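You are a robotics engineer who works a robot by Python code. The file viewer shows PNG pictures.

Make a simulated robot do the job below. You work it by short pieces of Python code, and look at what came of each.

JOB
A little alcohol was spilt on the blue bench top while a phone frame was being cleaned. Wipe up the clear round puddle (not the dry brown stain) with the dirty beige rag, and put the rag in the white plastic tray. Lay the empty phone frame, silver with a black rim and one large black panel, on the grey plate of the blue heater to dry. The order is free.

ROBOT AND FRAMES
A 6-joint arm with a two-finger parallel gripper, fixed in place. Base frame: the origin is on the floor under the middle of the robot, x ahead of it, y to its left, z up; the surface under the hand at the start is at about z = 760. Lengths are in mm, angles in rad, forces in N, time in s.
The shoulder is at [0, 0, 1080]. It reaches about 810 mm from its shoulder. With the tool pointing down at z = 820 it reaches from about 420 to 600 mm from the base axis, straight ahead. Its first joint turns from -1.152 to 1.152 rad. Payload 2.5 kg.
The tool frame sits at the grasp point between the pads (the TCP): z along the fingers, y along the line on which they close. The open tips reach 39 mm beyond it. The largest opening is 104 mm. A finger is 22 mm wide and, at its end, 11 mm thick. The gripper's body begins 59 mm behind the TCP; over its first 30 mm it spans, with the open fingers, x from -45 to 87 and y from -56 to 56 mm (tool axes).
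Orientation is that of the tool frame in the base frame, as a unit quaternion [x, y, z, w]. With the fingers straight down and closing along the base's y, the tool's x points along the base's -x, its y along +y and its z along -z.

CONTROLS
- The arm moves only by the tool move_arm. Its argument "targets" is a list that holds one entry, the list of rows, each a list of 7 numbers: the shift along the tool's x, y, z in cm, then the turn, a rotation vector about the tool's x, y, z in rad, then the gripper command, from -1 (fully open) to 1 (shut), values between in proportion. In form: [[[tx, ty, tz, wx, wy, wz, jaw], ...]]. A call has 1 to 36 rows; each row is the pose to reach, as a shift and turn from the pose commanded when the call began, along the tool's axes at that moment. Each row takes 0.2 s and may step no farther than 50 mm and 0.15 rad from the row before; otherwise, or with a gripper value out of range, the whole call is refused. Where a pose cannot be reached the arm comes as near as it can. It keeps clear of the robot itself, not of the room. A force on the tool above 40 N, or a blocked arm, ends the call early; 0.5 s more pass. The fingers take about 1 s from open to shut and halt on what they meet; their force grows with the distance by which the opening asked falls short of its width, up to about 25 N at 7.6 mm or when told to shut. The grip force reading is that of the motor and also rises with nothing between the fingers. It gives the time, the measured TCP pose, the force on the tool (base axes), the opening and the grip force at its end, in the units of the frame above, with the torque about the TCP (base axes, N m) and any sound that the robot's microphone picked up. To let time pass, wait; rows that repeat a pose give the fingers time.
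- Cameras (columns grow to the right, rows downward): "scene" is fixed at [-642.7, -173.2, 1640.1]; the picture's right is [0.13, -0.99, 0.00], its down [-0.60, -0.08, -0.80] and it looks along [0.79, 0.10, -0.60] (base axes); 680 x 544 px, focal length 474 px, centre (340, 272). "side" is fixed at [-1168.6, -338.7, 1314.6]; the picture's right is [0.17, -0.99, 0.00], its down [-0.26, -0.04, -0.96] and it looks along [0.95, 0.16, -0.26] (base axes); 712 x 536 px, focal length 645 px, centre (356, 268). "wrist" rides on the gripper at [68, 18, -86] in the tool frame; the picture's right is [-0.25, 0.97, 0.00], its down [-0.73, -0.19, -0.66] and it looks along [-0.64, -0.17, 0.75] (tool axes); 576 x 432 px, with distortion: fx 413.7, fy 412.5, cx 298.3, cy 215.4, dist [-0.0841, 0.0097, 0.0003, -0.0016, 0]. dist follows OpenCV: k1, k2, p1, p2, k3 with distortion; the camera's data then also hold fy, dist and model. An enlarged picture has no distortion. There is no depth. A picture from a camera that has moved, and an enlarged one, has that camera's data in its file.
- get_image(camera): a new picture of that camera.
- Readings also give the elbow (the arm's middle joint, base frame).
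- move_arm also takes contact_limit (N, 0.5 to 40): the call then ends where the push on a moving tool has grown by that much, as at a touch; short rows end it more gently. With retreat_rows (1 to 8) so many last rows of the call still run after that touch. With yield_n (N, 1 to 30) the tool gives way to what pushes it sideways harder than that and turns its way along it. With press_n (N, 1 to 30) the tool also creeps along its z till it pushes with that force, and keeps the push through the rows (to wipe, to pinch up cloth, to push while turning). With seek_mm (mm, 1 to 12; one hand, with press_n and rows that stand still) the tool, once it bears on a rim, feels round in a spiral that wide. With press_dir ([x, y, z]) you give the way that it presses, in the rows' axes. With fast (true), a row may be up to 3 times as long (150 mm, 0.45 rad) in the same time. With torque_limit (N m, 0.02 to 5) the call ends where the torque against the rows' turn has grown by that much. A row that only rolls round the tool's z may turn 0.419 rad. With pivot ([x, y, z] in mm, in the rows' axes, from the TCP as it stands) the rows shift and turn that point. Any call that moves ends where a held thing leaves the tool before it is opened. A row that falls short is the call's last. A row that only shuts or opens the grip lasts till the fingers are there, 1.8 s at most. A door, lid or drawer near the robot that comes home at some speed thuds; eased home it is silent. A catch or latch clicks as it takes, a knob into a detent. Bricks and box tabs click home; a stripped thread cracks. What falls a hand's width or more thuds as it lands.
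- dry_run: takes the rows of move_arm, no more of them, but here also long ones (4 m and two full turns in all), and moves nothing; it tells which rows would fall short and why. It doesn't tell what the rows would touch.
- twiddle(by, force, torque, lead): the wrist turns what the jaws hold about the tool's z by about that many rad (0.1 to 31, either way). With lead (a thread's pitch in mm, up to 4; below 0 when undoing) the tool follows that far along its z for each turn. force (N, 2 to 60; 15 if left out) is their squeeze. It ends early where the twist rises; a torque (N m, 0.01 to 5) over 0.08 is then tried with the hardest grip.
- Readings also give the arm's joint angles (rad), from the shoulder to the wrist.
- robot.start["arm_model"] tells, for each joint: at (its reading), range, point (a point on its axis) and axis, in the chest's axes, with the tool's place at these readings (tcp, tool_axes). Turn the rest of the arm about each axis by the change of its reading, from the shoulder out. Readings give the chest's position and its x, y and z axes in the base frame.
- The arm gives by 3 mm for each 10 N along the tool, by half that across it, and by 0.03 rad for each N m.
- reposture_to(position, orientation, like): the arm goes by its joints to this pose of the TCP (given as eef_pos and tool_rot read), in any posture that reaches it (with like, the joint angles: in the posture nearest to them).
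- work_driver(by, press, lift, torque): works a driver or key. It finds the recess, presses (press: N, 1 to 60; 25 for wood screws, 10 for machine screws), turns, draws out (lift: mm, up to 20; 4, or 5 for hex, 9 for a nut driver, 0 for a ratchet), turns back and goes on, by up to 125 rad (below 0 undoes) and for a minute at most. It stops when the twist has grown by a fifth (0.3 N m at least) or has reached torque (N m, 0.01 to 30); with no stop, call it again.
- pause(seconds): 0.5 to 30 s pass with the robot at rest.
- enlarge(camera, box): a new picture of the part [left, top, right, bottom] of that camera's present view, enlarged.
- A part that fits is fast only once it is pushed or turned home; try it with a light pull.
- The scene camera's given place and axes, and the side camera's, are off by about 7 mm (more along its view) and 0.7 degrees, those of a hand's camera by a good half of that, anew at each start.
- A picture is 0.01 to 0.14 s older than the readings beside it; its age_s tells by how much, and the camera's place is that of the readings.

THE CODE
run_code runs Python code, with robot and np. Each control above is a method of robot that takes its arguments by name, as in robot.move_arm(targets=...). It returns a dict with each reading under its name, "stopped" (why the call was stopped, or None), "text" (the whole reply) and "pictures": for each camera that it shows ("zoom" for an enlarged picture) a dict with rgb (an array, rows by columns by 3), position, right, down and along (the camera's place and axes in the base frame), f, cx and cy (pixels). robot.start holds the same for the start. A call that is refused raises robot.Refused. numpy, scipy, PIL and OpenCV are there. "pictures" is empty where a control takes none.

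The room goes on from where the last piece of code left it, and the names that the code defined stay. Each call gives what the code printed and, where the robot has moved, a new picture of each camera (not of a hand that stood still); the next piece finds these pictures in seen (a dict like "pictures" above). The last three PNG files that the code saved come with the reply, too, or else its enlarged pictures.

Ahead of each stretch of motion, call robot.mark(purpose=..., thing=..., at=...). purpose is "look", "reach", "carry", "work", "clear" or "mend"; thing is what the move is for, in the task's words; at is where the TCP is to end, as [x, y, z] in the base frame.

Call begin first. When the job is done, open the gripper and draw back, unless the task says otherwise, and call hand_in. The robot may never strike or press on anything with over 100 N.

Request:
begin()

```text
The code runs in /workdir/runs/start0.
time: 0.0
eef_pos: [446.4, 38.1, 1043.3]
tool_rot: [0.0, 1.0, 0.0, 0.0]
contact_force: [0.4, -0.2, -0.4]
moment: [0.0, 0.04, -0.06]
grip_width: 104.0
finger_force: 0.1
joint angles: [-0.082, 0.545, 0.0, 1.487, -0.367, 1.307, -0.283]
elbow: [195.1, 15.8, 1349.6]
chest position: [0.3, 1.0, 1080.4]
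chest axes: [[1.0, 0.0, 0.0], [0.0, 1.0, 0.0], [0.0, 0.0, 1.0]]
at 0 s; pictures: scene, wrist, side
```

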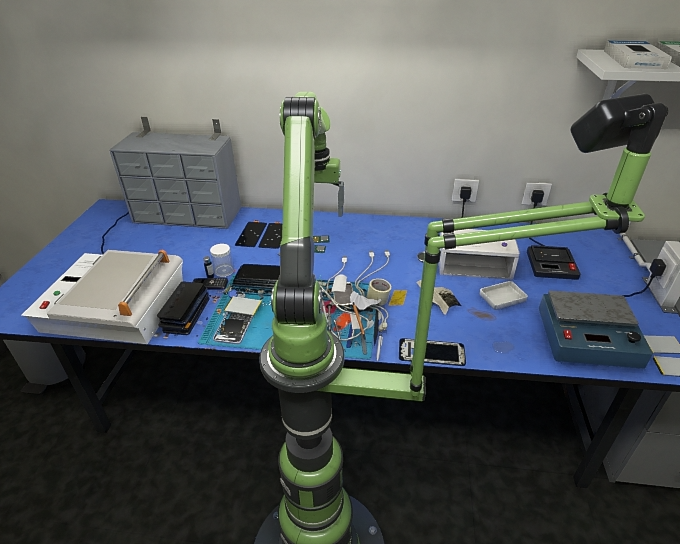

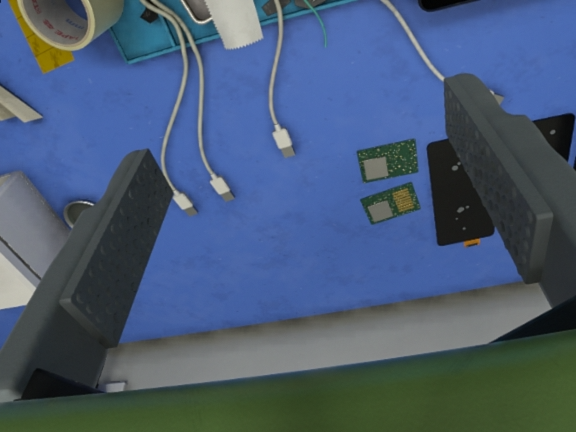

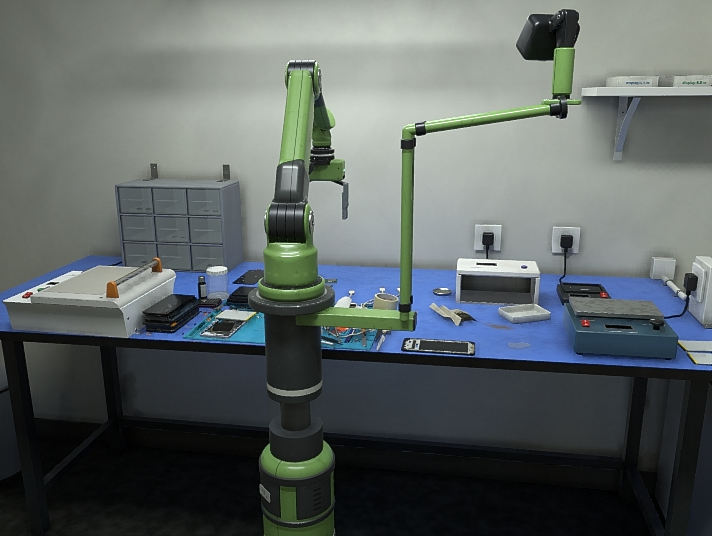

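```python
print({k:(v if k not in('pictures',) else None) for k,v in robot.start.items()})
for c,p in robot.start['pictures'].items():
    print(c,{k:v for k,v in p.items() if k!='rgb'})
from PIL import Image
z1=robot.enlarge(camera='scene',box=[385,260,555,396])['pictures']['zoom']
z2=robot.enlarge(camera='side',box=[390,260,570,395])['pictures']['zoom']
z3=robot.enlarge(camera='scene',box=[500,240,680,384])['pictures']['zoom']
for i,z in enumerate((z1,z2,z3)):
    print({k:v for k,v in z.items() if k!='rgb'}, z['rgb'].shape)
    Image.fromarray(z['rgb']).save(f'z{i}.png')
```

```text
{'stopped': None, 'text': 'time: 0.0\neef_pos: [446.4, 38.1, 1043.3]\ntool_rot: [0.0, 1.0, 0.0, 0.0]\ncontact_force: [0.4, -0.2, -0.4]\nmoment: [0.0, 0.04, -0.06]\ngrip_width: 104.0\nfinger_force: 0.1\njoint angles: [-0.082, 0.545, 0.0, 1.487, -0.367, 1.307, -0.283]\nelbow: [195.1, 15.8, 1349.6]\nchest position: [0.3, 1.0, 1080.4]\nchest axes: [[1.0, 0.0, 0.0], [0.0, 1.0, 0.0], [0.0, 0.0, 1.0]]', 'time': 0.0, 'eef_pos': [446.4, 38.1, 1043.3], 'tool_rot': [0.0, 1.0, 0.0, 0.0], 'contact_force': [0.4, -0.2, -0.4], 'moment': [0.0, 0.04, -0.06], 'grip_width': 104.0, 'finger_force': 0.1, 'joint angles': [-0.082, 0.545, 0.0, 1.487, -0.367, 1.307, -0.283], 'elbow': [195.1, 15.8, 1349.6], 'chest position': [0.3, 1.0, 1080.4], 'chest axes': [[1.0, 0.0, 0.0], [0.0, 1.0, 0.0], [0.0, 0.0, 1.0]], 'pictures': None, 'arm_model': {'at': [-0.08255, 0.54524, 0.0, 1.48737, -0.36565, 1.3069, -0.28274], 'range': [[-1.11701, 1.11701], [-1.46608, 2.05949], [0.0, 0.0], [0.03491, 2.56563], [-2.86234, 2.86234], [-2.86234, 2.86234], [-3.00197, 3.00197]], 'point': [[0.0, 0.0, -115.0], [0.0, 0.0, 0.0], [51.2, 4.2, 84.6], [193.9, 16.0, 268.0], [283.1, 23.4, 254.0], [446.9, 37.0, 172.2], [446.9, 37.0, 108.2]], 'axis': [[0.0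, 0.0, -1.0], [-0.0824, 0.9966, 0.0], [0.0, 0.0, 0.0], [-0.0824, 0.9966, 0.0], [0.8922, 0.0738, -0.4455], [0.2421, 0.8315, -0.5001], [0.0002, 0.0001, -1.0]], 'slides': [False, False, False, False, False, False, False], 'tcp': [447.0, 37.0, -36.3], 'tool_axes': [[-1.0, 0.0005, -0.0002], [0.0005, 1.0, 0.0001], [0.0002, 0.0001, -1.0]]}}
scene {'position': array([-642.7, -173.2, 1640.1]), 'right': array([ 0.1251, -0.9921,  0.    ]), 'down': array([-0.599 , -0.0755, -0.7972]), 'along': array([ 0.7909,  0.0997, -0.6037]), 'f': 473.7, 'cx': 340.0, 'cy': 272.0, 'age_s': 0.051}
wrist {'position': array([ 377.9,   54.1, 1131.7]), 'right': array([ 0.2534,  0.9674, -0.0022]), 'down': array([ 0.7294, -0.1896,  0.6573]), 'along': array([ 0.6354, -0.1681, -0.7537]), 'f': 413.7, 'cx': 298.3, 'cy': 215.4, 'fy': 412.5, 'dist': array([-0.0841,  0.0097,  0.0003, -0.0016,  0.    ]), 'model': 'radial', 'age_s': 0.032}
side {'position': array([-1168.6,  -338.7,  1314.6]), 'right': array([ 0.1666, -0.986 ,  0.    ]), 'down': array([-0.2608, -0.0441, -0.9644]), 'along': array([ 0.9509,  0.1607, -0.2645]), 'f': 644.9, 'cx': 356.0, 'cy': 268.0, 'age_s': 0.094}
{'position': array([-642.7, -173.2, 1640.1]), 'right': array([ 0.1251, -0.9921,  0.    ]), 'down': array([-0.599 , -0.0755, -0.7972]), 'along': array([ 0.7909,  0.0997, -0.6037]), 'f': 1895.0, 'cx': -180.0, 'cy': 48.0, 'age_s': 0.051} (544, 680, 3)
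{'position': array([-1168.6,  -338.7,  1314.6]), 'right': array([ 0.1666, -0.986 ,  0.    ]), 'down': array([-0.2608, -0.0441, -0.9644]), 'along': array([ 0.9509,  0.1607, -0.2645]), 'f': 2551.1, 'cx': -134.5, 'cy': 32.6, 'age_s': 0.094} (536, 712, 3)
{'position': array([-642.7, -173.2, 1640.1]), 'right': array([ 0.1251, -0.9921,  0.    ]), 'down': array([-0.599 , -0.0755, -0.7972]), 'along': array([ 0.7909,  0.0997, -0.6037]), 'f': 1789.7, 'cx': -604.4, 'cy': 120.9, 'age_s': 0.051} (544, 680, 3)
at 0 s; pictures: z0.png, z1.png, z2.png
```

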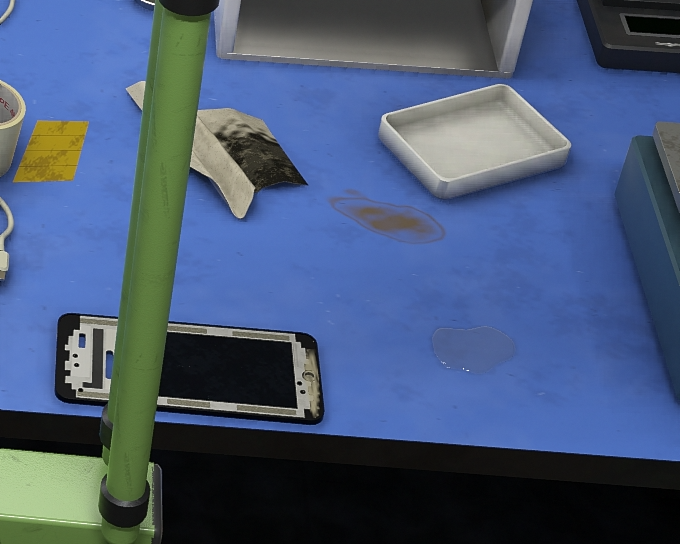

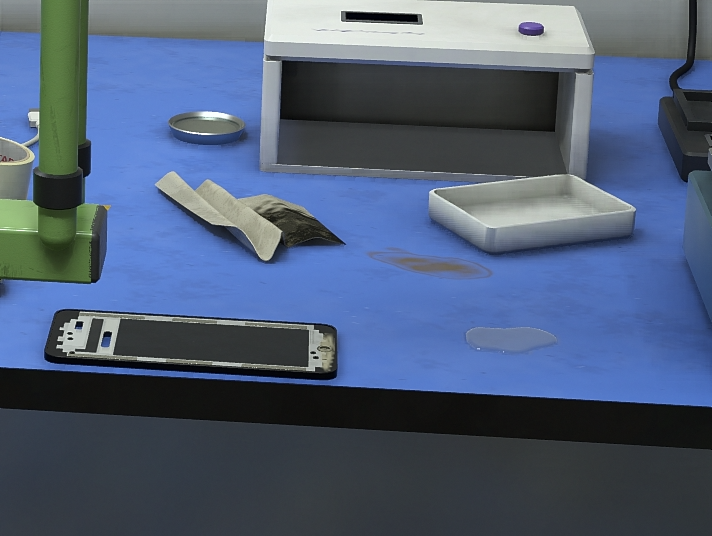

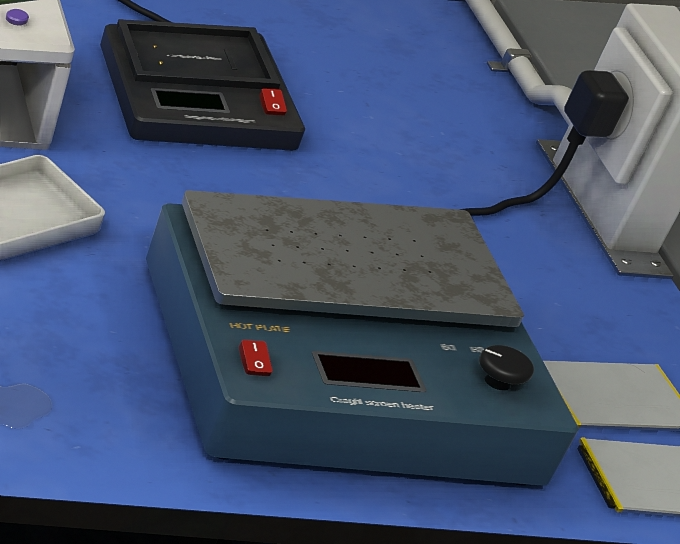

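```python
import cv2
from scipy.spatial.transform import Rotation as Rot
def ray(p,u,v):
    if 'dist' in p and p.get('dist') is not None:
        K=np.array([[p['f'],0,p['cx']],[0,p.get('fy',p['f']),p['cy']],[0,0,1.]])
        x,y=cv2.undistortPoints(np.array([[[u,v]]],float),K,np.array(p['dist'],float))[0,0]
    else:
        x,y=(u-p['cx'])/p['f'],(v-p['cy'])/p['f']
    d=np.array(p['along'])+x*np.array(p['right'])+y*np.array(p['down'])
    return np.array(p['position'],float),d/np.linalg.norm(d)
def onz(p,u,v,z=760):
    o,d=ray(p,u,v); return o+d*(z-o[2])/d[2]
def tri(*obs):
    A=np.zeros((3,3));b=np.zeros(3);rs=[]
    for p,u,v in obs:
        o,d=ray(p,u,v);M=np.eye(3)-np.outer(d,d);A+=M;b+=M@o;rs.append((M,o))
    x=np.linalg.solve(A,b)
    return x.round(1),[round(float(np.linalg.norm(M@(x-o))),1) for M,o in rs]
def proj(p,X):
    d=np.array(X,float)-p['position'];c=np.array([d@p['right'],d@p['down'],d@p['along']])
    if p.get('dist') is not None:
        K=np.array([[p['f'],0,p['cx']],[0,p.get('fy',p['f']),p['cy']],[0,0,1.]])
        return cv2.projectPoints(c[None],np.zeros(3),np.zeros(3),K,np.array(p['dist'],float))[0][0,0]
    return np.array([p['cx']+p['f']*c[0]/c[2],p['cy']+p['f']*c[1]/c[2]])
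np.set_printoptions(suppress=True,precision=3,linewidth=150)
P={'frame FL':((61,314),(55,310)),'frame FR':((318,335),(337,324)),'frame NR':((325,419),(337,373)),'frame NL':((55,398),(44,358)),
'puddle':((473,349),(511,339)),'stain':((390,219),(432,264)),'rag tipR':((308,184),(345,243)),'rag near':((241,218),(266,261)),'rag farL':((126,89),(155,184)),
'tray L':((381,117),(430,192)),'tray far':((504,85),(571,175)),'tray R':((571,145),(635,209)),'tray N':((444,181),(492,228)),'tray Nb':((444,198),(492,252)),
'uv L':((216,58),(261,170)),'uv R':((513,77),(585,181))}
for k,(a,b) in P.items():
    print(k,tri((z1,*a),(z2,*b)),onz(z1,*a).round(),onz(z2,*b).round())
z4=robot.enlarge(camera='side',box=[545,260,712,386])['pictures']['zoom']
z5=robot.enlarge(camera='side',box=[410,280,510,355])['pictures']['zoom']
z6=robot.enlarge(camera='scene',box=[400,260,500,340])['pictures']['zoom']
for i,z in enumerate((z4,z5,z6)):
    Image.fromarray(z['rgb']).save(f'z{i}.png')
```

```text
frame FL (array([ 250. , -216.2,  755. ]), [3.0, 3.0]) [ 246. -219.  760.] [ 235. -215.  760.]
frame FR (array([ 249.3, -380.7,  757.5]), [2.6, 2.6]) [ 248. -383.  760.] [ 240. -378.  760.]
frame NR (array([ 179.3, -379.8,  755.7]), [2.2, 2.2]) [ 176. -381.  760.] [ 167. -377.  760.]
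frame NL (array([ 178.2, -215.6,  753.5]), [1.7, 1.7]) [ 173. -217.  760.] [ 161. -215.  760.]
puddle (array([ 254. , -479.8,  752.9]), [2.1, 2.1]) [ 248. -479.  760.] [ 234. -476.  760.]
stain (array([ 373.2, -440.5,  752.8]), [2.5, 2.5]) [ 366. -441.  760.] [ 351. -437.  760.]
rag tipR (array([ 404. , -387.2,  752.4]), [2.4, 2.4]) [ 396. -388.  760.] [ 380. -384.  760.]
rag near (array([ 361.4, -338.1,  752.7]), [2.7, 2.7]) [ 354. -339.  760.] [ 339. -336.  760.]
rag farL (array([ 494.8, -260. ,  754.4]), [1.9, 1.9]) [ 489. -261.  760.] [ 476. -259.  760.]
tray L (array([ 466.1, -441.9,  769. ]), [2.1, 2.1]) [ 479. -447.  760.] [ 490. -442.  760.]
tray far (array([ 514.5, -536.4,  770. ]), [1.8, 1.8]) [ 529. -543.  760.] [ 543. -538.  760.]
tray R (array([ 447. , -570.8,  771.6]), [2.8, 2.8]) [ 463. -579.  760.] [ 478. -573.  760.]
tray N (array([ 398.5, -477.4,  769.9]), [2.1, 2.1]) [ 411. -483.  760.] [ 424. -478.  760.]
tray Nb (array([ 397.9, -479.3,  754.4]), [3.1, 3.1]) [ 393. -481.  760.] [ 379. -475.  760.]
uv L (array([ 546.9, -330. ,  751.1]), [1.1, 1.1]) [ 536. -330.  760.] [ 519. -329.  760.]
uv R (array([ 541.6, -549.4,  757.6]), [2.2, 2.2]) [ 540. -551.  760.] [ 531. -546.  760.]
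at 0 s; pictures: z0.png, z1.png, z2.png
```

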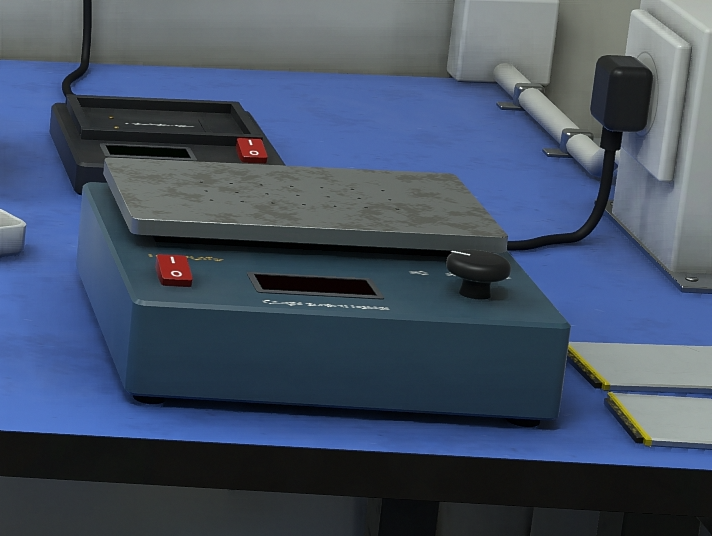

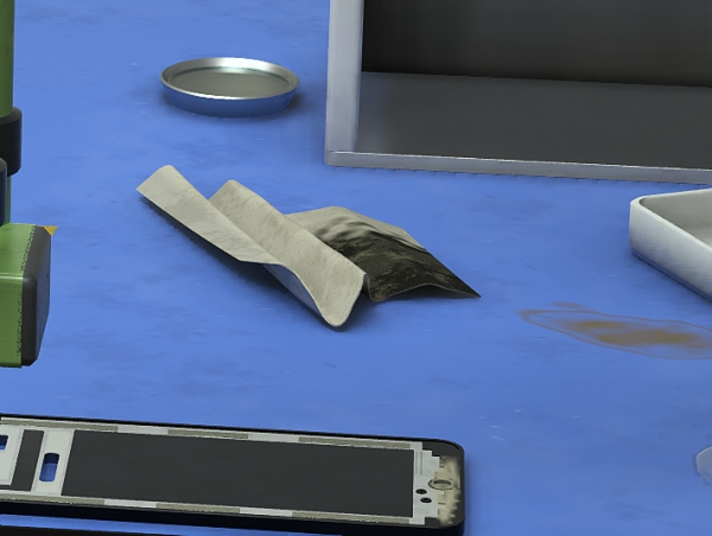

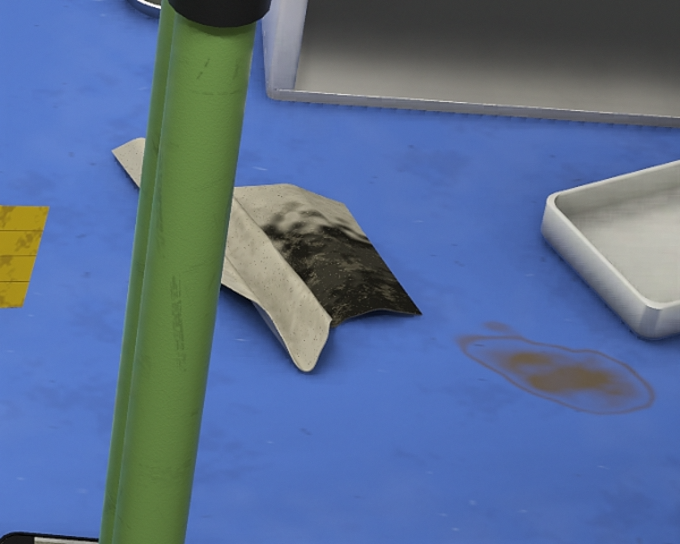

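```python
for k,(a,b) in {'plate FL':((184,192),(104,158)),'plate FR':((467,210),(455,174)),'plate NR':((522,317),(507,237)),'plate NL':((218,294),(133,220)),'body NL':((230,402),(137,302)),'body NR':((577,428),(569,325)),'knob':((506,362),(478,262)),'switch':((256,355),(174,267))}.items():
    print(k,tri((z3,*a),(z4,*b)))
for k,(a,b) in {'ridge2 near':((331,322),(364,275)),'valley near':((308,372),(336,327)),'left corner near':((254,303),(277,264)),'tipR':((421,315),(480,296)),'ridge3 near':((378,310),(428,285)),'ridge3 far':((290,185),(335,207)),'ridge1 far':((139,139),(168,166)),'farL':((113,151),(137,188))}.items():
    print(k,tri((z6,*a),(z5,*b)))
S=robot.start['pictures']['scene'];D=robot.start['pictures']['side'];W=robot.start['pictures']['wrist']
for k,(a,b) in {'pole bottom':((417,388),(406,318)),'pole top':((433,232),(407,131)),'arm end':((622,217),(560,108)),'cam':((606,122),(540,38)),'fingertip':((340,215),(345,219))}.items():
    print(k,tri((S,*a),(D,*b)))
print(proj(S,[446.4,38.1-57,1004]),proj(D,[446.4,38.1-57,1004]))
# wrist compare
for k,(a,b) in {'usb1':((288,152),(344,258)),'usb2':((227,196),(371,253)),'usb3':((191,211),(388,252))}.items():
    print(k,tri((W,*a),(S,*b)),onz(W,*a),onz(S,*b))
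print(onz(W,42,117))
z7=robot.enlarge(camera='scene',box=[300,170,420,290])['pictures']['zoom']
z8=robot.enlarge(camera='side',box=[290,140,390,240])['pictures']['zoom']
z9=robot.enlarge(camera='wrist',box=[0,0,320,240])['pictures']['zoom']
for i,z in enumerate((z7,z8,z9)):
    Image.fromarray(z['rgb']).save(f'z{i}.png')
```

```text
plate FL (array([ 407.6, -605.8,  827.3]), [2.5, 2.5])
plate FR (array([ 411.4, -798.5,  827.3]), [3.0, 3.0])
plate NR (array([ 300.5, -796. ,  828.1]), [2.7, 2.7])
plate NL (array([ 301.8, -605.6,  825.7]), [2.1, 2.1])
body NL (array([ 215.3, -596.4,  810.6]), [2.8, 2.8])
body NR (array([ 219.1, -805.8,  810.5]), [3.1, 3.1])
knob (array([ 254.2, -769.5,  829.2]), [2.9, 2.9])
switch (array([ 254.4, -620.3,  816.9]), [2.6, 2.6])
ridge2 near (array([ 376.3, -346.6,  767. ]), [2.4, 2.4])
valley near (array([ 360.1, -338. ,  753.1]), [2.7, 2.7])
left corner near (array([ 385.6, -316. ,  765.9]), [2.4, 2.4])
tipR (array([ 403.3, -387.4,  751.8]), [2.1, 2.1])
ridge3 near (array([ 398.9, -368.9,  756.4]), [2.0, 2.0])
ridge3 far (array([ 475.6, -335.4,  758. ]), [2.7, 2.7])
ridge1 far (array([ 492.2, -271.2,  764.6]), [1.4, 1.4])
farL (array([ 495. , -260.2,  754.4]), [2.0, 2.0])
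pole bottom (array([ -34.3, -244.1,  907.5]), [2.6, 2.6])
pole top (array([ -10.2, -236. , 1247.5]), [2.1, 2.1])
arm end (array([  -8.6, -495.5, 1290.5]), [5.5, 5.5])
cam (array([  54.6, -458.5, 1405.4]), [2.8, 2.8])
fingertip (array([456.2, -34.9, 993.5]), [0.2, 0.2])
[333.675 213.041] [338.126 215.553]
usb1 (array([620.7, -24.6, 732.9]), [2.9, 2.9]) [602.579 -16.77  760.   ] [585.594 -31.274 760.   ]
usb2 (array([ 662. , -112.6,  733. ]), [1.0, 1.0]) [ 641.998 -100.494  760.   ] [ 624.381 -115.007  760.   ]
usb3 (array([ 675.7, -168.2,  731.3]), [2.1, 2.1]) [ 652.476 -150.33   760.   ] [ 637.006 -169.559  760.   ]
[ 496.623 -247.301  760.   ]
at 0 s; pictures: z0.png, z1.png, z2.png
```

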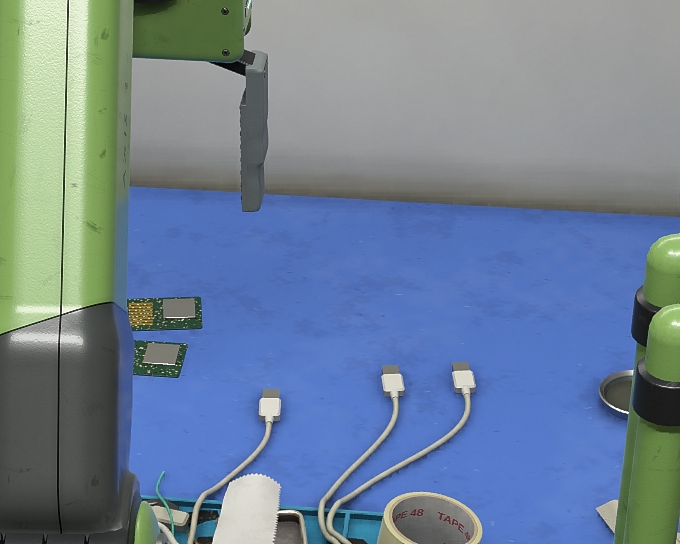

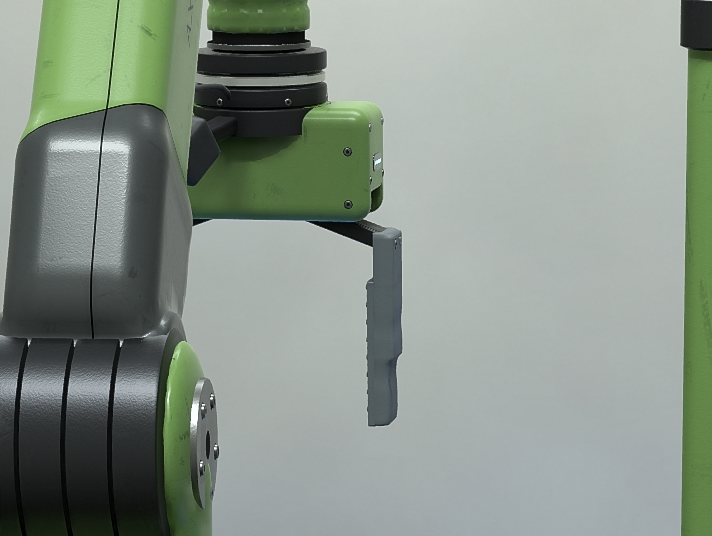

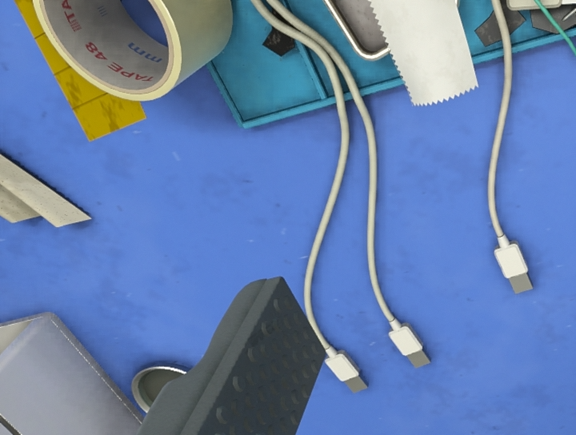

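```python
from scipy.optimize import least_squares
from scipy.spatial.transform import Slerp
AM=robot.start['arm_model']
q0=np.array(AM['at']);RNG=np.array(AM['range']);CH=np.array([0,0,1080.])
def fk(q,pts=False):
    R=np.eye(3);t=np.zeros(3);out=[]
    for i in range(7):
        a=np.array(AM['axis'][i]);p=np.array(AM['point'][i])
        out.append(R@p+t+CH)
        if np.linalg.norm(a)<.5: continue
        Ri=Rot.from_rotvec(a/np.linalg.norm(a)*(q[i]-q0[i])).as_matrix()
        t=t+R@(p-Ri@p);R=R@Ri
    P=R@np.array(AM['tcp'])+t+CH;M=R@np.array(AM['tool_axes']).T
    return (P,M,out) if pts else (P,M)
IDX=[0,1,3,4,5,6]
def ik(P,M,qs,bounded=False):
    def f(x):
        q=np.zeros(7);q[IDX]=x;p,m=fk(q)
        return np.r_[p-P,200*Rot.from_matrix(m@M.T).as_rotvec()]
    kw=dict(bounds=(RNG[IDX,0],RNG[IDX,1])) if bounded else {}
    x0=np.array(qs)[IDX]
    if bounded: x0=np.clip(x0,RNG[IDX,0]+1e-4,RNG[IDX,1]-1e-4)
    r=least_squares(f,x0,**kw);q=np.zeros(7);q[IDX]=r.x
    return q,float(np.linalg.norm(r.fun))
R0=np.diag([-1.,1,-1])
def ori(yaw,tilt=0,roll=0):
    # yaw about base z (deg); tilt about tool y (deg, + = fingers swing to the camera side); roll about tool x
    return Rot.from_euler('z',yaw,degrees=True).as_matrix()@R0@Rot.from_euler('y',tilt,degrees=True).as_matrix()@Rot.from_euler('x',roll,degrees=True).as_matrix()
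last=robot.start
def cur():
    return np.array(last['eef_pos'],float),Rot.from_quat(last['tool_rot']).as_matrix()
def jaw(w): return float(np.clip(1-2*w/104,-1,1))
def torows(poses,base=None):
    p0,M0=base or cur()
    return [[*(M0.T@(p-p0)/10).tolist(),*Rot.from_matrix(M0.T@M).as_rotvec().tolist(),jaw(w)] for p,M,w in poses]
print(ori(90,45))
for th in (40,45):
    M=ori(90,th)
    q=q0.copy()
    seq=[np.array([214,-233,860.]),np.array([214,-233,768.]),np.array([214,-233,860.]),np.array([280,-430,900.]),np.array([350,-630,880.]),np.array([350,-630,842.])]
    sl=Slerp([0,1],Rot.from_matrix([R0,M]))
    for s in np.linspace(0,1,9):
        q,e=ik(cur()[0]*(1-s)+s*(seq[0]-39*M[:,2]),sl(s).as_matrix(),q);print(' ',round(s,2),q,round(e,1))
    for i in range(1,len(seq)):
        for s in np.linspace(0,1,6)[1:]:
            q,e=ik(seq[i-1]*(1-s)+s*seq[i]-39*M[:,2],M,q)
        print(th,seq[i],q,round(e,1))
    print(robot.dry_run(targets=[torows([(t-39*M[:,2],M,104) for t in seq])])['text'])
```

```text
[[-0.    -1.    -0.   ]
 [-0.707  0.    -0.707]
 [ 0.707  0.    -0.707]]
  0.0 [-0.085  0.544  0.     1.491 -0.365  1.304 -0.28 ] 0.0
  0.12 [-0.053  0.52   0.     1.614 -0.432  1.264 -0.445] 0.0
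  0.25 [-0.023  0.501  0.     1.742 -0.512  1.196 -0.576] 0.0
  0.38 [ 0.007  0.487  0.     1.877 -0.61   1.101 -0.666] 0.0
  0.5 [ 0.04   0.481  0.     2.017 -0.741  0.985 -0.705] 0.0
  0.62 [ 0.081  0.488  0.     2.162 -0.932  0.859 -0.672] 0.0
  0.75 [ 0.135  0.515  0.     2.307 -1.236  0.751 -0.536] 0.0
  0.88 [ 0.214  0.572  0.     2.447 -1.697  0.724 -0.292] 0.0
  1.0 [ 0.333  0.673  0.     2.572 -2.239  0.858 -0.079] 0.0
40 [ 214. -233.  768.] [ 0.333  1.056  0.     2.464 -2.514  1.033  0.192] 0.0
40 [ 214. -233.  860.] [ 0.333  0.673  0.     2.572 -2.239  0.858 -0.079] 0.0
40 [ 280. -430.  900.] [ 0.769  0.708  0.     1.93  -1.76   0.557 -0.99 ] 0.0
40 [ 350. -630.  880.] [ 0.932  1.299  0.     0.643 -0.845  0.825 -2.335] 0.0
40 [ 350. -630.  842.] [ 0.932  1.377  0.     0.614 -0.867  0.78  -2.276] 0.0
every row is in reach
  0.0 [-0.085  0.544  0.     1.491 -0.365  1.304 -0.28 ] 0.0
  0.12 [-0.058  0.526  0.     1.606 -0.445  1.278 -0.438] 0.0
  0.25 [-0.034  0.511  0.     1.731 -0.538  1.219 -0.559] 0.0
  0.38 [-0.011  0.501  0.     1.865 -0.648  1.133 -0.636] 0.0
  0.5 [ 0.014  0.5    0.     2.007 -0.791  1.025 -0.658] 0.0
  0.62 [ 0.045  0.512  0.     2.155 -0.994  0.91  -0.606] 0.0
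  0.75 [ 0.089  0.548  0.     2.304 -1.304  0.82  -0.456] 0.0
  0.88 [ 0.157  0.618  0.     2.45  -1.748  0.819 -0.221] 0.0
  1.0 [ 0.265  0.739  0.     2.58  -2.256  0.987 -0.033] 0.0
45 [ 214. -233.  768.] [ 0.265  1.117  0.     2.452 -2.474  1.134  0.198] 0.0
45 [ 214. -233.  860.] [ 0.265  0.739  0.     2.58  -2.256  0.987 -0.033] 0.0
45 [ 280. -430.  900.] [ 0.739  0.728  0.     1.978 -1.99   0.661 -0.787] 0.0
45 [ 350. -630.  880.] [ 0.915  1.256  0.     0.798 -1.047  0.698 -2.053] 0.0
45 [ 350. -630.  842.] [ 0.915  1.336  0.     0.765 -1.093  0.663 -1.976] 0.0
would fall short: row 1, 3 (row 1: joint 3 at its end (1 is at the shoulder); short by 6.0 mm and 0.017 rad; another posture of the arm reaches the last pose)
at 0 s; pictures: scene, wrist, side
```

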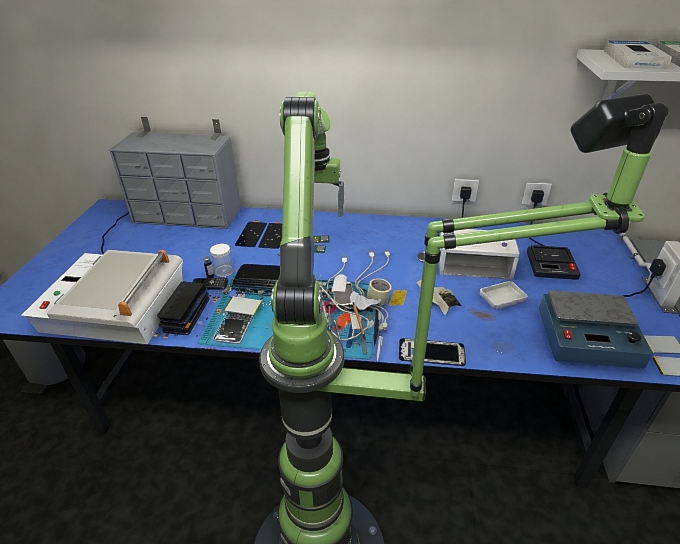

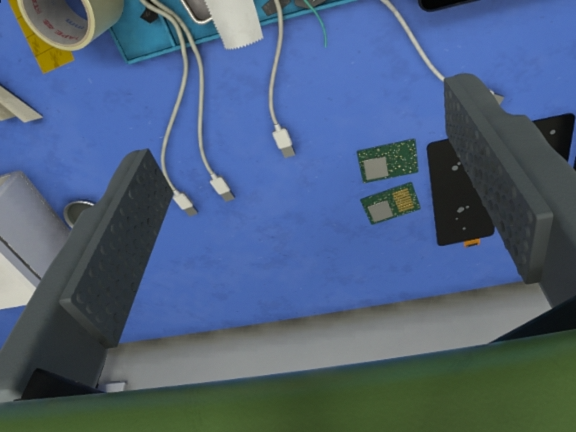

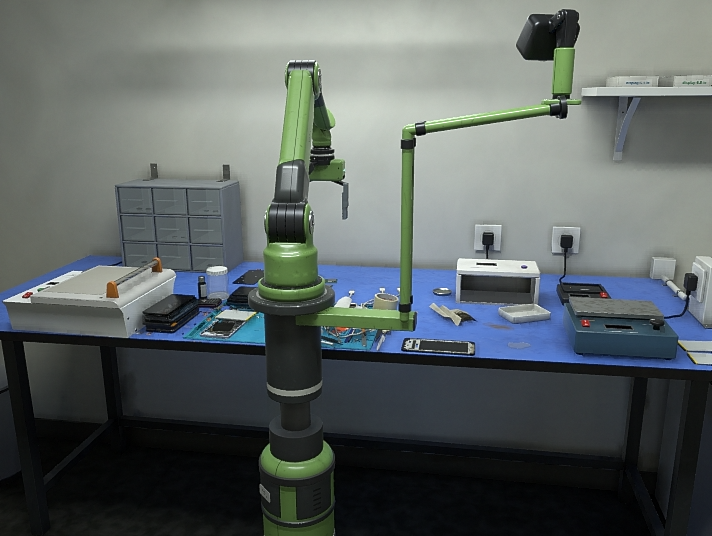

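```python
za=robot.enlarge(camera='scene',box=[310,265,440,369])['pictures']['zoom']
zb=robot.enlarge(camera='side',box=[305,275,425,365])['pictures']['zoom']
zc=robot.enlarge(camera='scene',box=[190,215,330,350])['pictures']['zoom']
for i,z in enumerate((za,zb,zc)):
    Image.fromarray(z['rgb']).save(f'z{i}.png')
```

```text
at 0 s; pictures: z0.png, z1.png, z2.png
```

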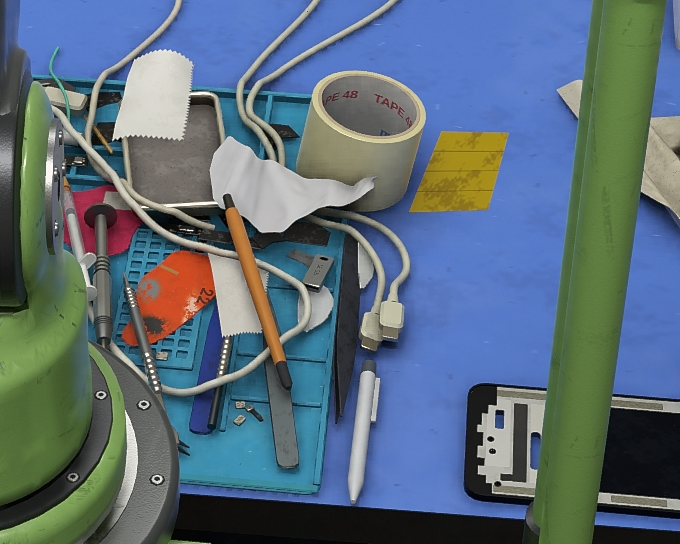

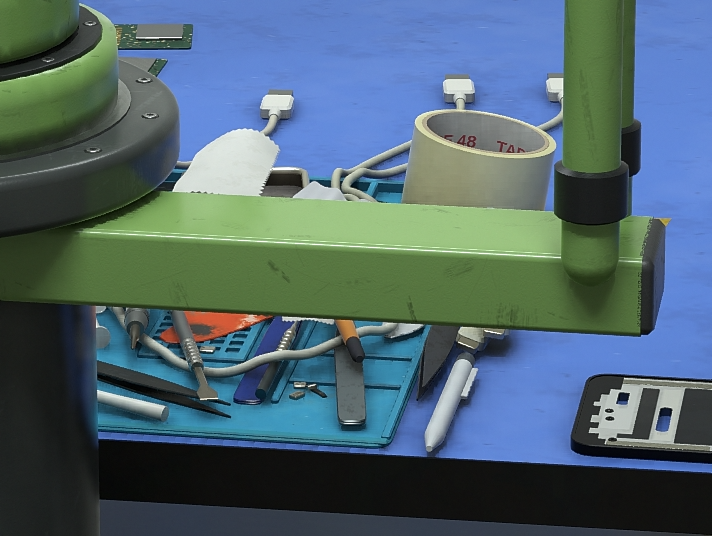

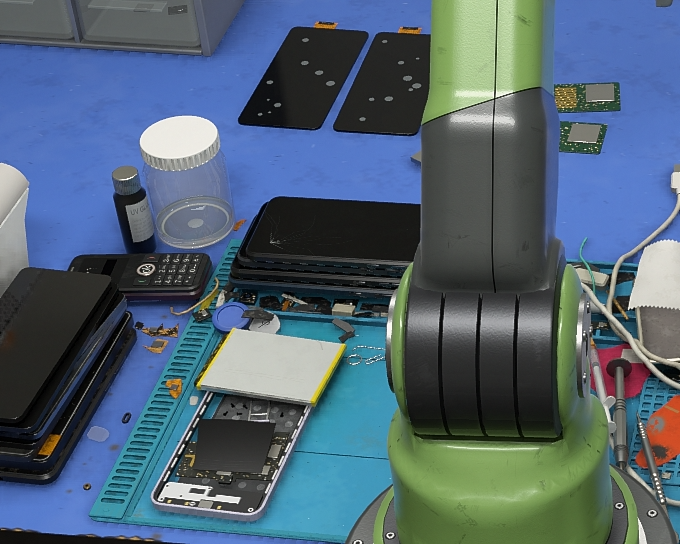

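```python
from scipy.interpolate import PchipInterpolator, CubicSpline
def path(wps,w0=None,v=28.,wv=0.09,nmin=2,ease=True,start=None):
    # wps: list of (tcp, M, width); smooth path through them, eased at both ends
    p0,M0=start or cur(); w0=WCMD if w0 is None else w0
    pts=[(p0,M0,w0)]+[(np.array(p,float),M,w) for p,M,w in wps]
    s=[0]
    for a,b in zip(pts,pts[1:]):
        s.append(s[-1]+max(np.linalg.norm(a[0]-b[0])/v,Rot.from_matrix(a[1].T@b[1]).magnitude()/wv,1e-3))
    s=np.array(s)
    fp=PchipInterpolator(s,np.array([p[0] for p in pts]));fr=Slerp(s,Rot.from_matrix([p[1] for p in pts]))
    n=max(nmin,int(np.ceil(s[-1]))+(2 if ease else 0))
    st=np.ones(n)
    if ease and n>=4: st[[0,-1]]=.35;st[[1,-2]]=.75
    u=np.clip(np.cumsum(st)/st.sum()*s[-1],0,s[-1])
    return [(fp(x),fr(x).as_matrix(),float(np.interp(x,s,[p[2] for p in pts]))) for x in u]
WCMD=104.
def show(r):
    print({k:r.get(k) for k in('stopped','time','eef_pos','tool_rot','contact_force','moment','grip_width','finger_force','joint angles')})
    extra=[l for l in r['text'].split('\n') if not l.split(':')[0] in('time','eef_pos','tool_rot','contact_force','moment','grip_width','finger_force','joint angles','elbow','chest position','chest axes')]
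    if extra: print(extra)
def go(poses,**kw):
    global last,WCMD
    r=robot.move_arm(targets=[torows(poses)],**kw);last=r;WCMD=poses[-1][2];show(r);return r
def check(poses):
    q=np.array(last['joint angles'])
    for p,M,w in poses:
        q1,e=ik(p,M,q);print(p.round(),q1.round(2),round(e,1),round(float(abs(q1-q).max()),2));q=q1
    t=robot.dry_run(targets=[torows(poses)])['text'];print(t);return 'every row is in reach' in t
MF=ori(90,40)
def tcp(tip,M): return np.array(tip,float)-39*M[:,2]
pre=tcp([217,-243,830],MF)
ps=path([(pre,MF,94)])
if check(ps):
    robot.mark(purpose='reach',thing='empty phone frame',at=tcp([214,-238,768],MF).round().tolist())
    go(ps)
```

```text
[ 442.   33. 1040.] [-0.08  0.54  0.    1.51 -0.37  1.3  -0.31] 0.0 0.02
[ 433.   23. 1033.] [-0.07  0.54  0.    1.55 -0.39  1.28 -0.36] 0.0 0.05
[ 421.   10. 1023.] [-0.05  0.53  0.    1.6  -0.42  1.26 -0.42] 0.0 0.07
[ 409.   -3. 1014.] [-0.04  0.52  0.    1.66 -0.45  1.23 -0.48] 0.0 0.06
[ 397.  -17. 1004.] [-0.03  0.52  0.    1.71 -0.48  1.2  -0.54] 0.0 0.05
[385. -30. 995.] [-0.01  0.51  0.    1.77 -0.52  1.16 -0.58] 0.0 0.06
[374. -43. 985.] [ 0.    0.51  0.    1.82 -0.56  1.11 -0.62] 0.0 0.06
[362. -57. 975.] [ 0.02  0.51  0.    1.88 -0.6   1.07 -0.65] 0.0 0.06
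[350. -70. 966.] [ 0.03  0.51  0.    1.94 -0.65  1.02 -0.67] 0.0 0.06
[338. -83. 956.] [ 0.05  0.52  0.    1.99 -0.72  0.96 -0.67] 0.0 0.06
[326. -97. 947.] [ 0.06  0.52  0.    2.05 -0.79  0.91 -0.67] 0.0 0.07
[ 314. -110.  937.] [ 0.08  0.53  0.    2.11 -0.87  0.85 -0.64] 0.0 0.09
[ 302. -123.  928.] [ 0.1   0.55  0.    2.17 -0.98  0.8  -0.6 ] 0.0 0.11
[ 290. -137.  918.] [ 0.12  0.56  0.    2.23 -1.11  0.75 -0.54] 0.0 0.13
[ 278. -150.  909.] [ 0.15  0.59  0.    2.28 -1.27  0.71 -0.45] 0.0 0.16
[ 266. -163.  899.] [ 0.18  0.61  0.    2.34 -1.46  0.7  -0.35] 0.0 0.19
[ 254. -177.  889.] [ 0.22  0.65  0.    2.39 -1.68  0.7  -0.23] 0.0 0.22
[ 242. -190.  880.] [ 0.26  0.69  0.    2.44 -1.91  0.74 -0.12] 0.0 0.23
[ 230. -203.  870.] [ 0.31  0.74  0.    2.48 -2.13  0.8  -0.04] 0.0 0.22
[ 221. -213.  863.] [ 0.35  0.78  0.    2.51 -2.29  0.87 -0.  ] 0.0 0.16
[ 217. -218.  860.] [ 0.37  0.8   0.    2.53 -2.36  0.91  0.01] 0.0 0.07
every row is in reach
{'stopped': None, 'time': 4.7, 'eef_pos': [218.1, -218.4, 859.6], 'tool_rot': [-0.663, 0.667, -0.241, -0.24], 'contact_force': [0.2, 0.0, 0.7], 'moment': [-0.01, -0.01, -0.02], 'grip_width': 94.9, 'finger_force': 0.0, 'joint angles': [0.368, 0.796, 0.0, 2.522, -2.351, 0.901, 0.003]}
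["joints allow a turn about the tool's z of: [2.967, -2.967]"]
at 5 s; pictures: scene, wrist, side
```

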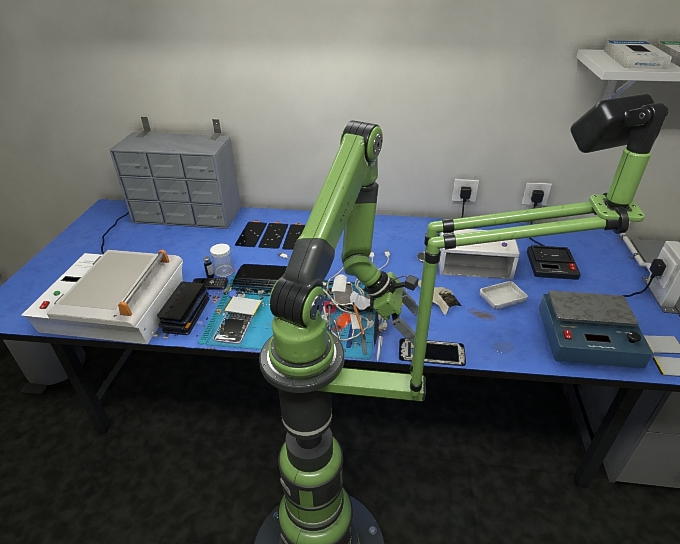

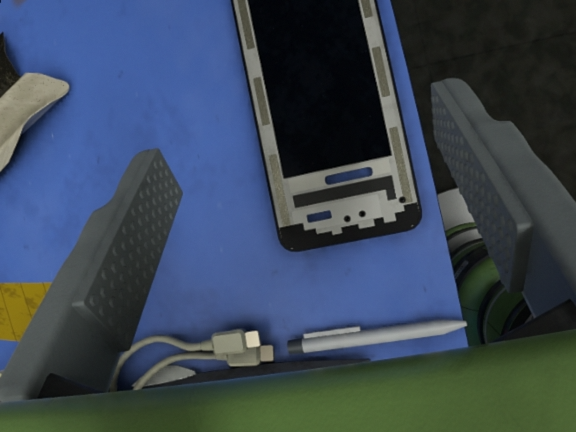

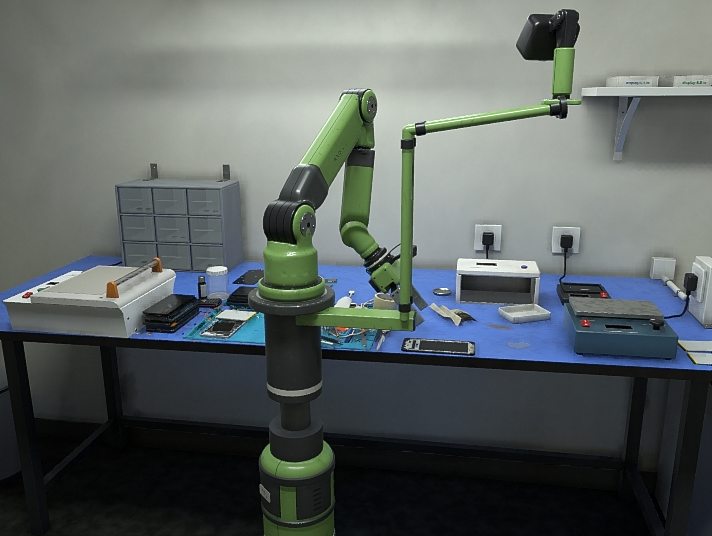

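```python
W1=seen['wrist'];S1=seen['scene'];D1=seen['side'];T1=cur()
print({k:v for k,v in W1.items() if k!='rgb'})
for z in (760,766):
  for k,uv in {'edgeL top':(231,0),'edgeL bot':(277,232),'edgeR top':(379,0),'edgeR bot':(422,212),'end a':(296,251),'end b':(410,231),'bench e1':(391,0),'bench e2':(468,346)}.items():
    print(z,k,onz(W1,*uv,z))
def intool(p,T):
    q=dict(p);q['position']=T[1].T@(p['position']-T[0])
    for k in('right','down','along'):q[k]=T[1].T@p[k]
    return q
T0=(np.array(robot.start['eef_pos']),R0)
for P_,T,uvs,w in ((W,T0,[(149,150),(173,193),(444,80),(447,137)],104),(W1,T1,[(159,149),(183,193),(432,84),(434,140)],94.9)):
    c=intool(P_,T);print(c['position'])
    for i,uv in enumerate(uvs):
        o,d=ray(c,*uv);y=(-1 if i<2 else 1)*w/2
        print(uv,o+d*(y-o[1])/d[1],o+d*(39-o[2])/d[2])
za=robot.enlarge(camera='scene',box=[350,255,480,370])['pictures']['zoom']
zb=robot.enlarge(camera='side',box=[345,235,505,365])['pictures']['zoom']
Image.fromarray(za['rgb']).save('z0.png');Image.fromarray(zb['rgb']).save('z1.png')
Image.fromarray(W1['rgb']).resize((1152,864),Image.BICUBIC).save('z2.png')
```

```text
{'position': array([ 199.5, -214.7,  970.7]), 'right': array([-0.967,  0.198, -0.164]), 'down': array([0.194, 0.98 , 0.038]), 'along': array([ 0.168,  0.005, -0.986]), 'f': 413.7, 'cx': 298.3, 'cy': 215.4, 'fy': 412.5, 'dist': array([-0.084,  0.01 ,  0.   , -0.002,  0.   ]), 'model': 'radial', 'age_s': 0.034}
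760 edgeL top [ 247.892 -333.842  760.   ]
760 edgeL bot [ 248.205 -207.364  760.   ]
760 edgeR top [ 173.006 -312.45   760.   ]
760 edgeR bot [ 174.016 -203.27   760.   ]
760 end a [ 240.309 -195.758  760.   ]
760 end b [ 181.569 -195.081  760.   ]
760 bench e1 [ 167.23  -310.912  760.   ]
760 bench e2 [ 163.978 -132.672  760.   ]
766 edgeL top [ 246.514 -330.45   766.   ]
766 edgeL bot [ 246.818 -207.573  766.   ]
766 edgeR top [ 173.76  -309.667  766.   ]
766 edgeR bot [ 174.742 -203.595  766.   ]
766 end a [ 239.147 -196.297  766.   ]
766 end b [ 182.08 -195.64  766.  ]
766 bench e1 [ 168.149 -308.172  766.   ]
766 bench e2 [ 164.99  -135.007  766.   ]
[ 68.5  16.  -88.4]
(149, 150) [  9.504 -52.     30.532] [  5.304 -56.841  39.   ]
(173, 193) [ -9.352 -52.     30.127] [-15.18  -57.091  39.   ]
(444, 80) [-2.634 52.    55.477] [ 5.513 47.877 39.   ]
(447, 137) [-26.746  52.     54.582] [-16.366  48.077  39.   ]
[ 68.328  18.256 -87.755]
(159, 149) [  7.212 -47.45   34.448] [  4.935 -49.898  39.   ]
(183, 193) [-12.687 -47.45   34.266] [-15.83  -49.999  39.   ]
(432, 84) [ 3.329 47.45  43.086] [ 5.359 46.538 39.   ]
(434, 140) [-20.227  47.45   45.263] [-16.058  46.075  39.   ]
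at 5 s; pictures: z0.png, z1.png, z2.png
```

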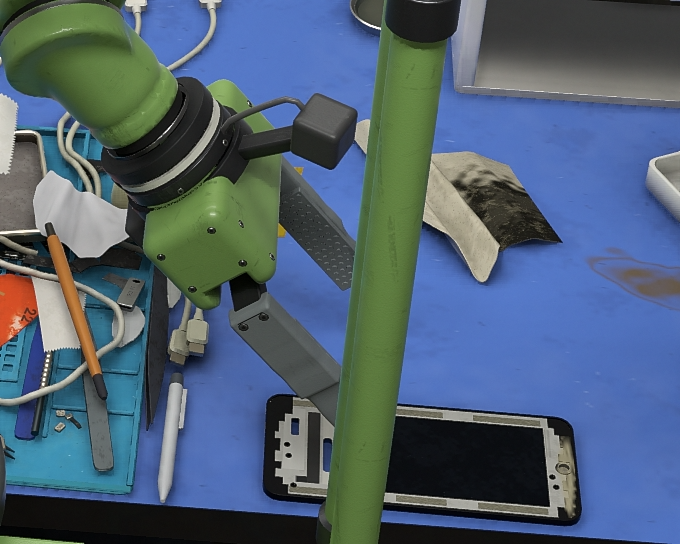

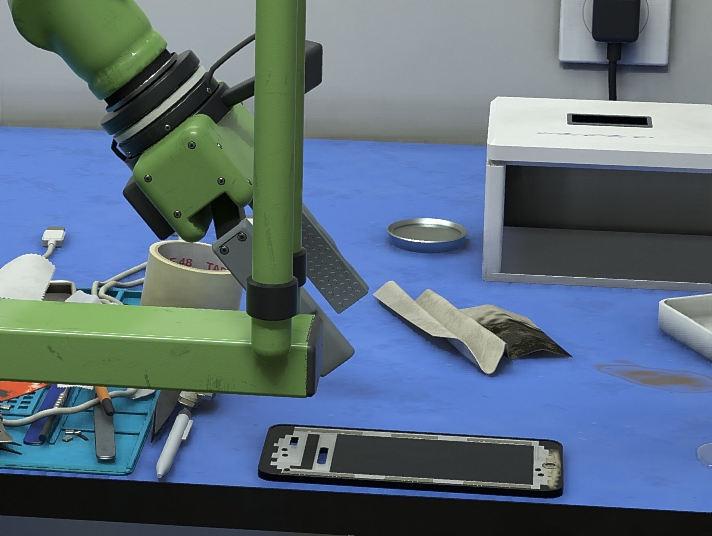

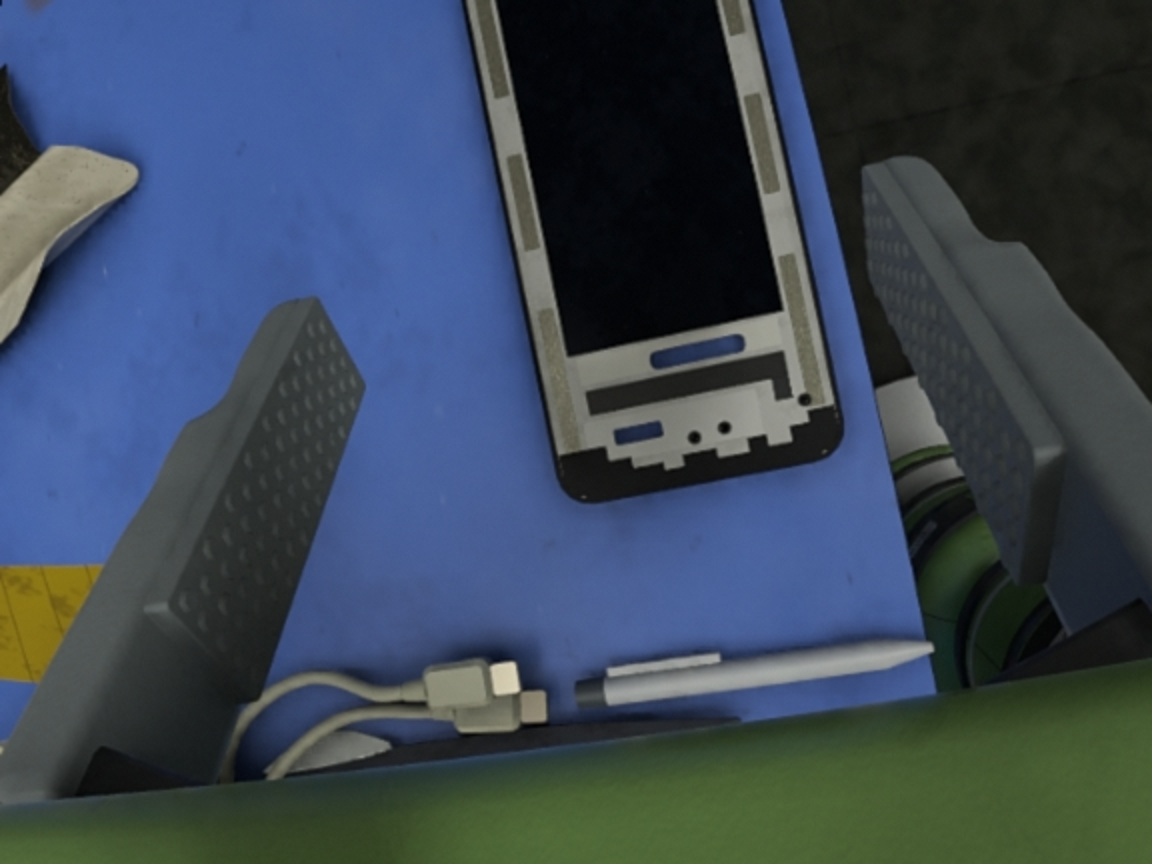

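```python
MF=ori(89.8,47)
g=tcp([209,-250,768],MF)
print(robot.dry_run(targets=[torows([(g,MF,86),(tcp([225,-280,830],MF),MF,86),(tcp([300,-500,900],MF),MF,86),(tcp([350,-654,870],MF),MF,86),(tcp([350,-654,843],MF),MF,86)])])['text'])
robot.mark(purpose='reach',thing='empty phone frame',at=g.round().tolist())
r=go(path([(g+[0,0,14],MF,87)],v=20))
W2=r['pictures'].get('wrist') or robot.get_image(camera='wrist')['pictures']['wrist'];T2=cur()
Image.fromarray(W2['rgb']).resize((1152,864),Image.BICUBIC).save('z2.png')
print(g+[0,0,14])
```

```text
every row is in reach
{'stopped': None, 'time': 5.9, 'eef_pos': [208.0, -222.5, 810.0], 'tool_rot': [0.65, -0.648, 0.283, 0.281], 'contact_force': [-1.2, -0.7, 0.2], 'moment': [0.03, -0.01, -0.01], 'grip_width': 88.0, 'finger_force': 0.2, 'joint angles': [0.323, 1.087, 0.0, 2.477, -2.519, 1.196, 0.147]}
["joints allow a turn about the tool's z of: [2.793, -3.142]"]
[ 209.1   -221.477  808.598]
at 6 s; pictures: scene, wrist, side, z2.png
```

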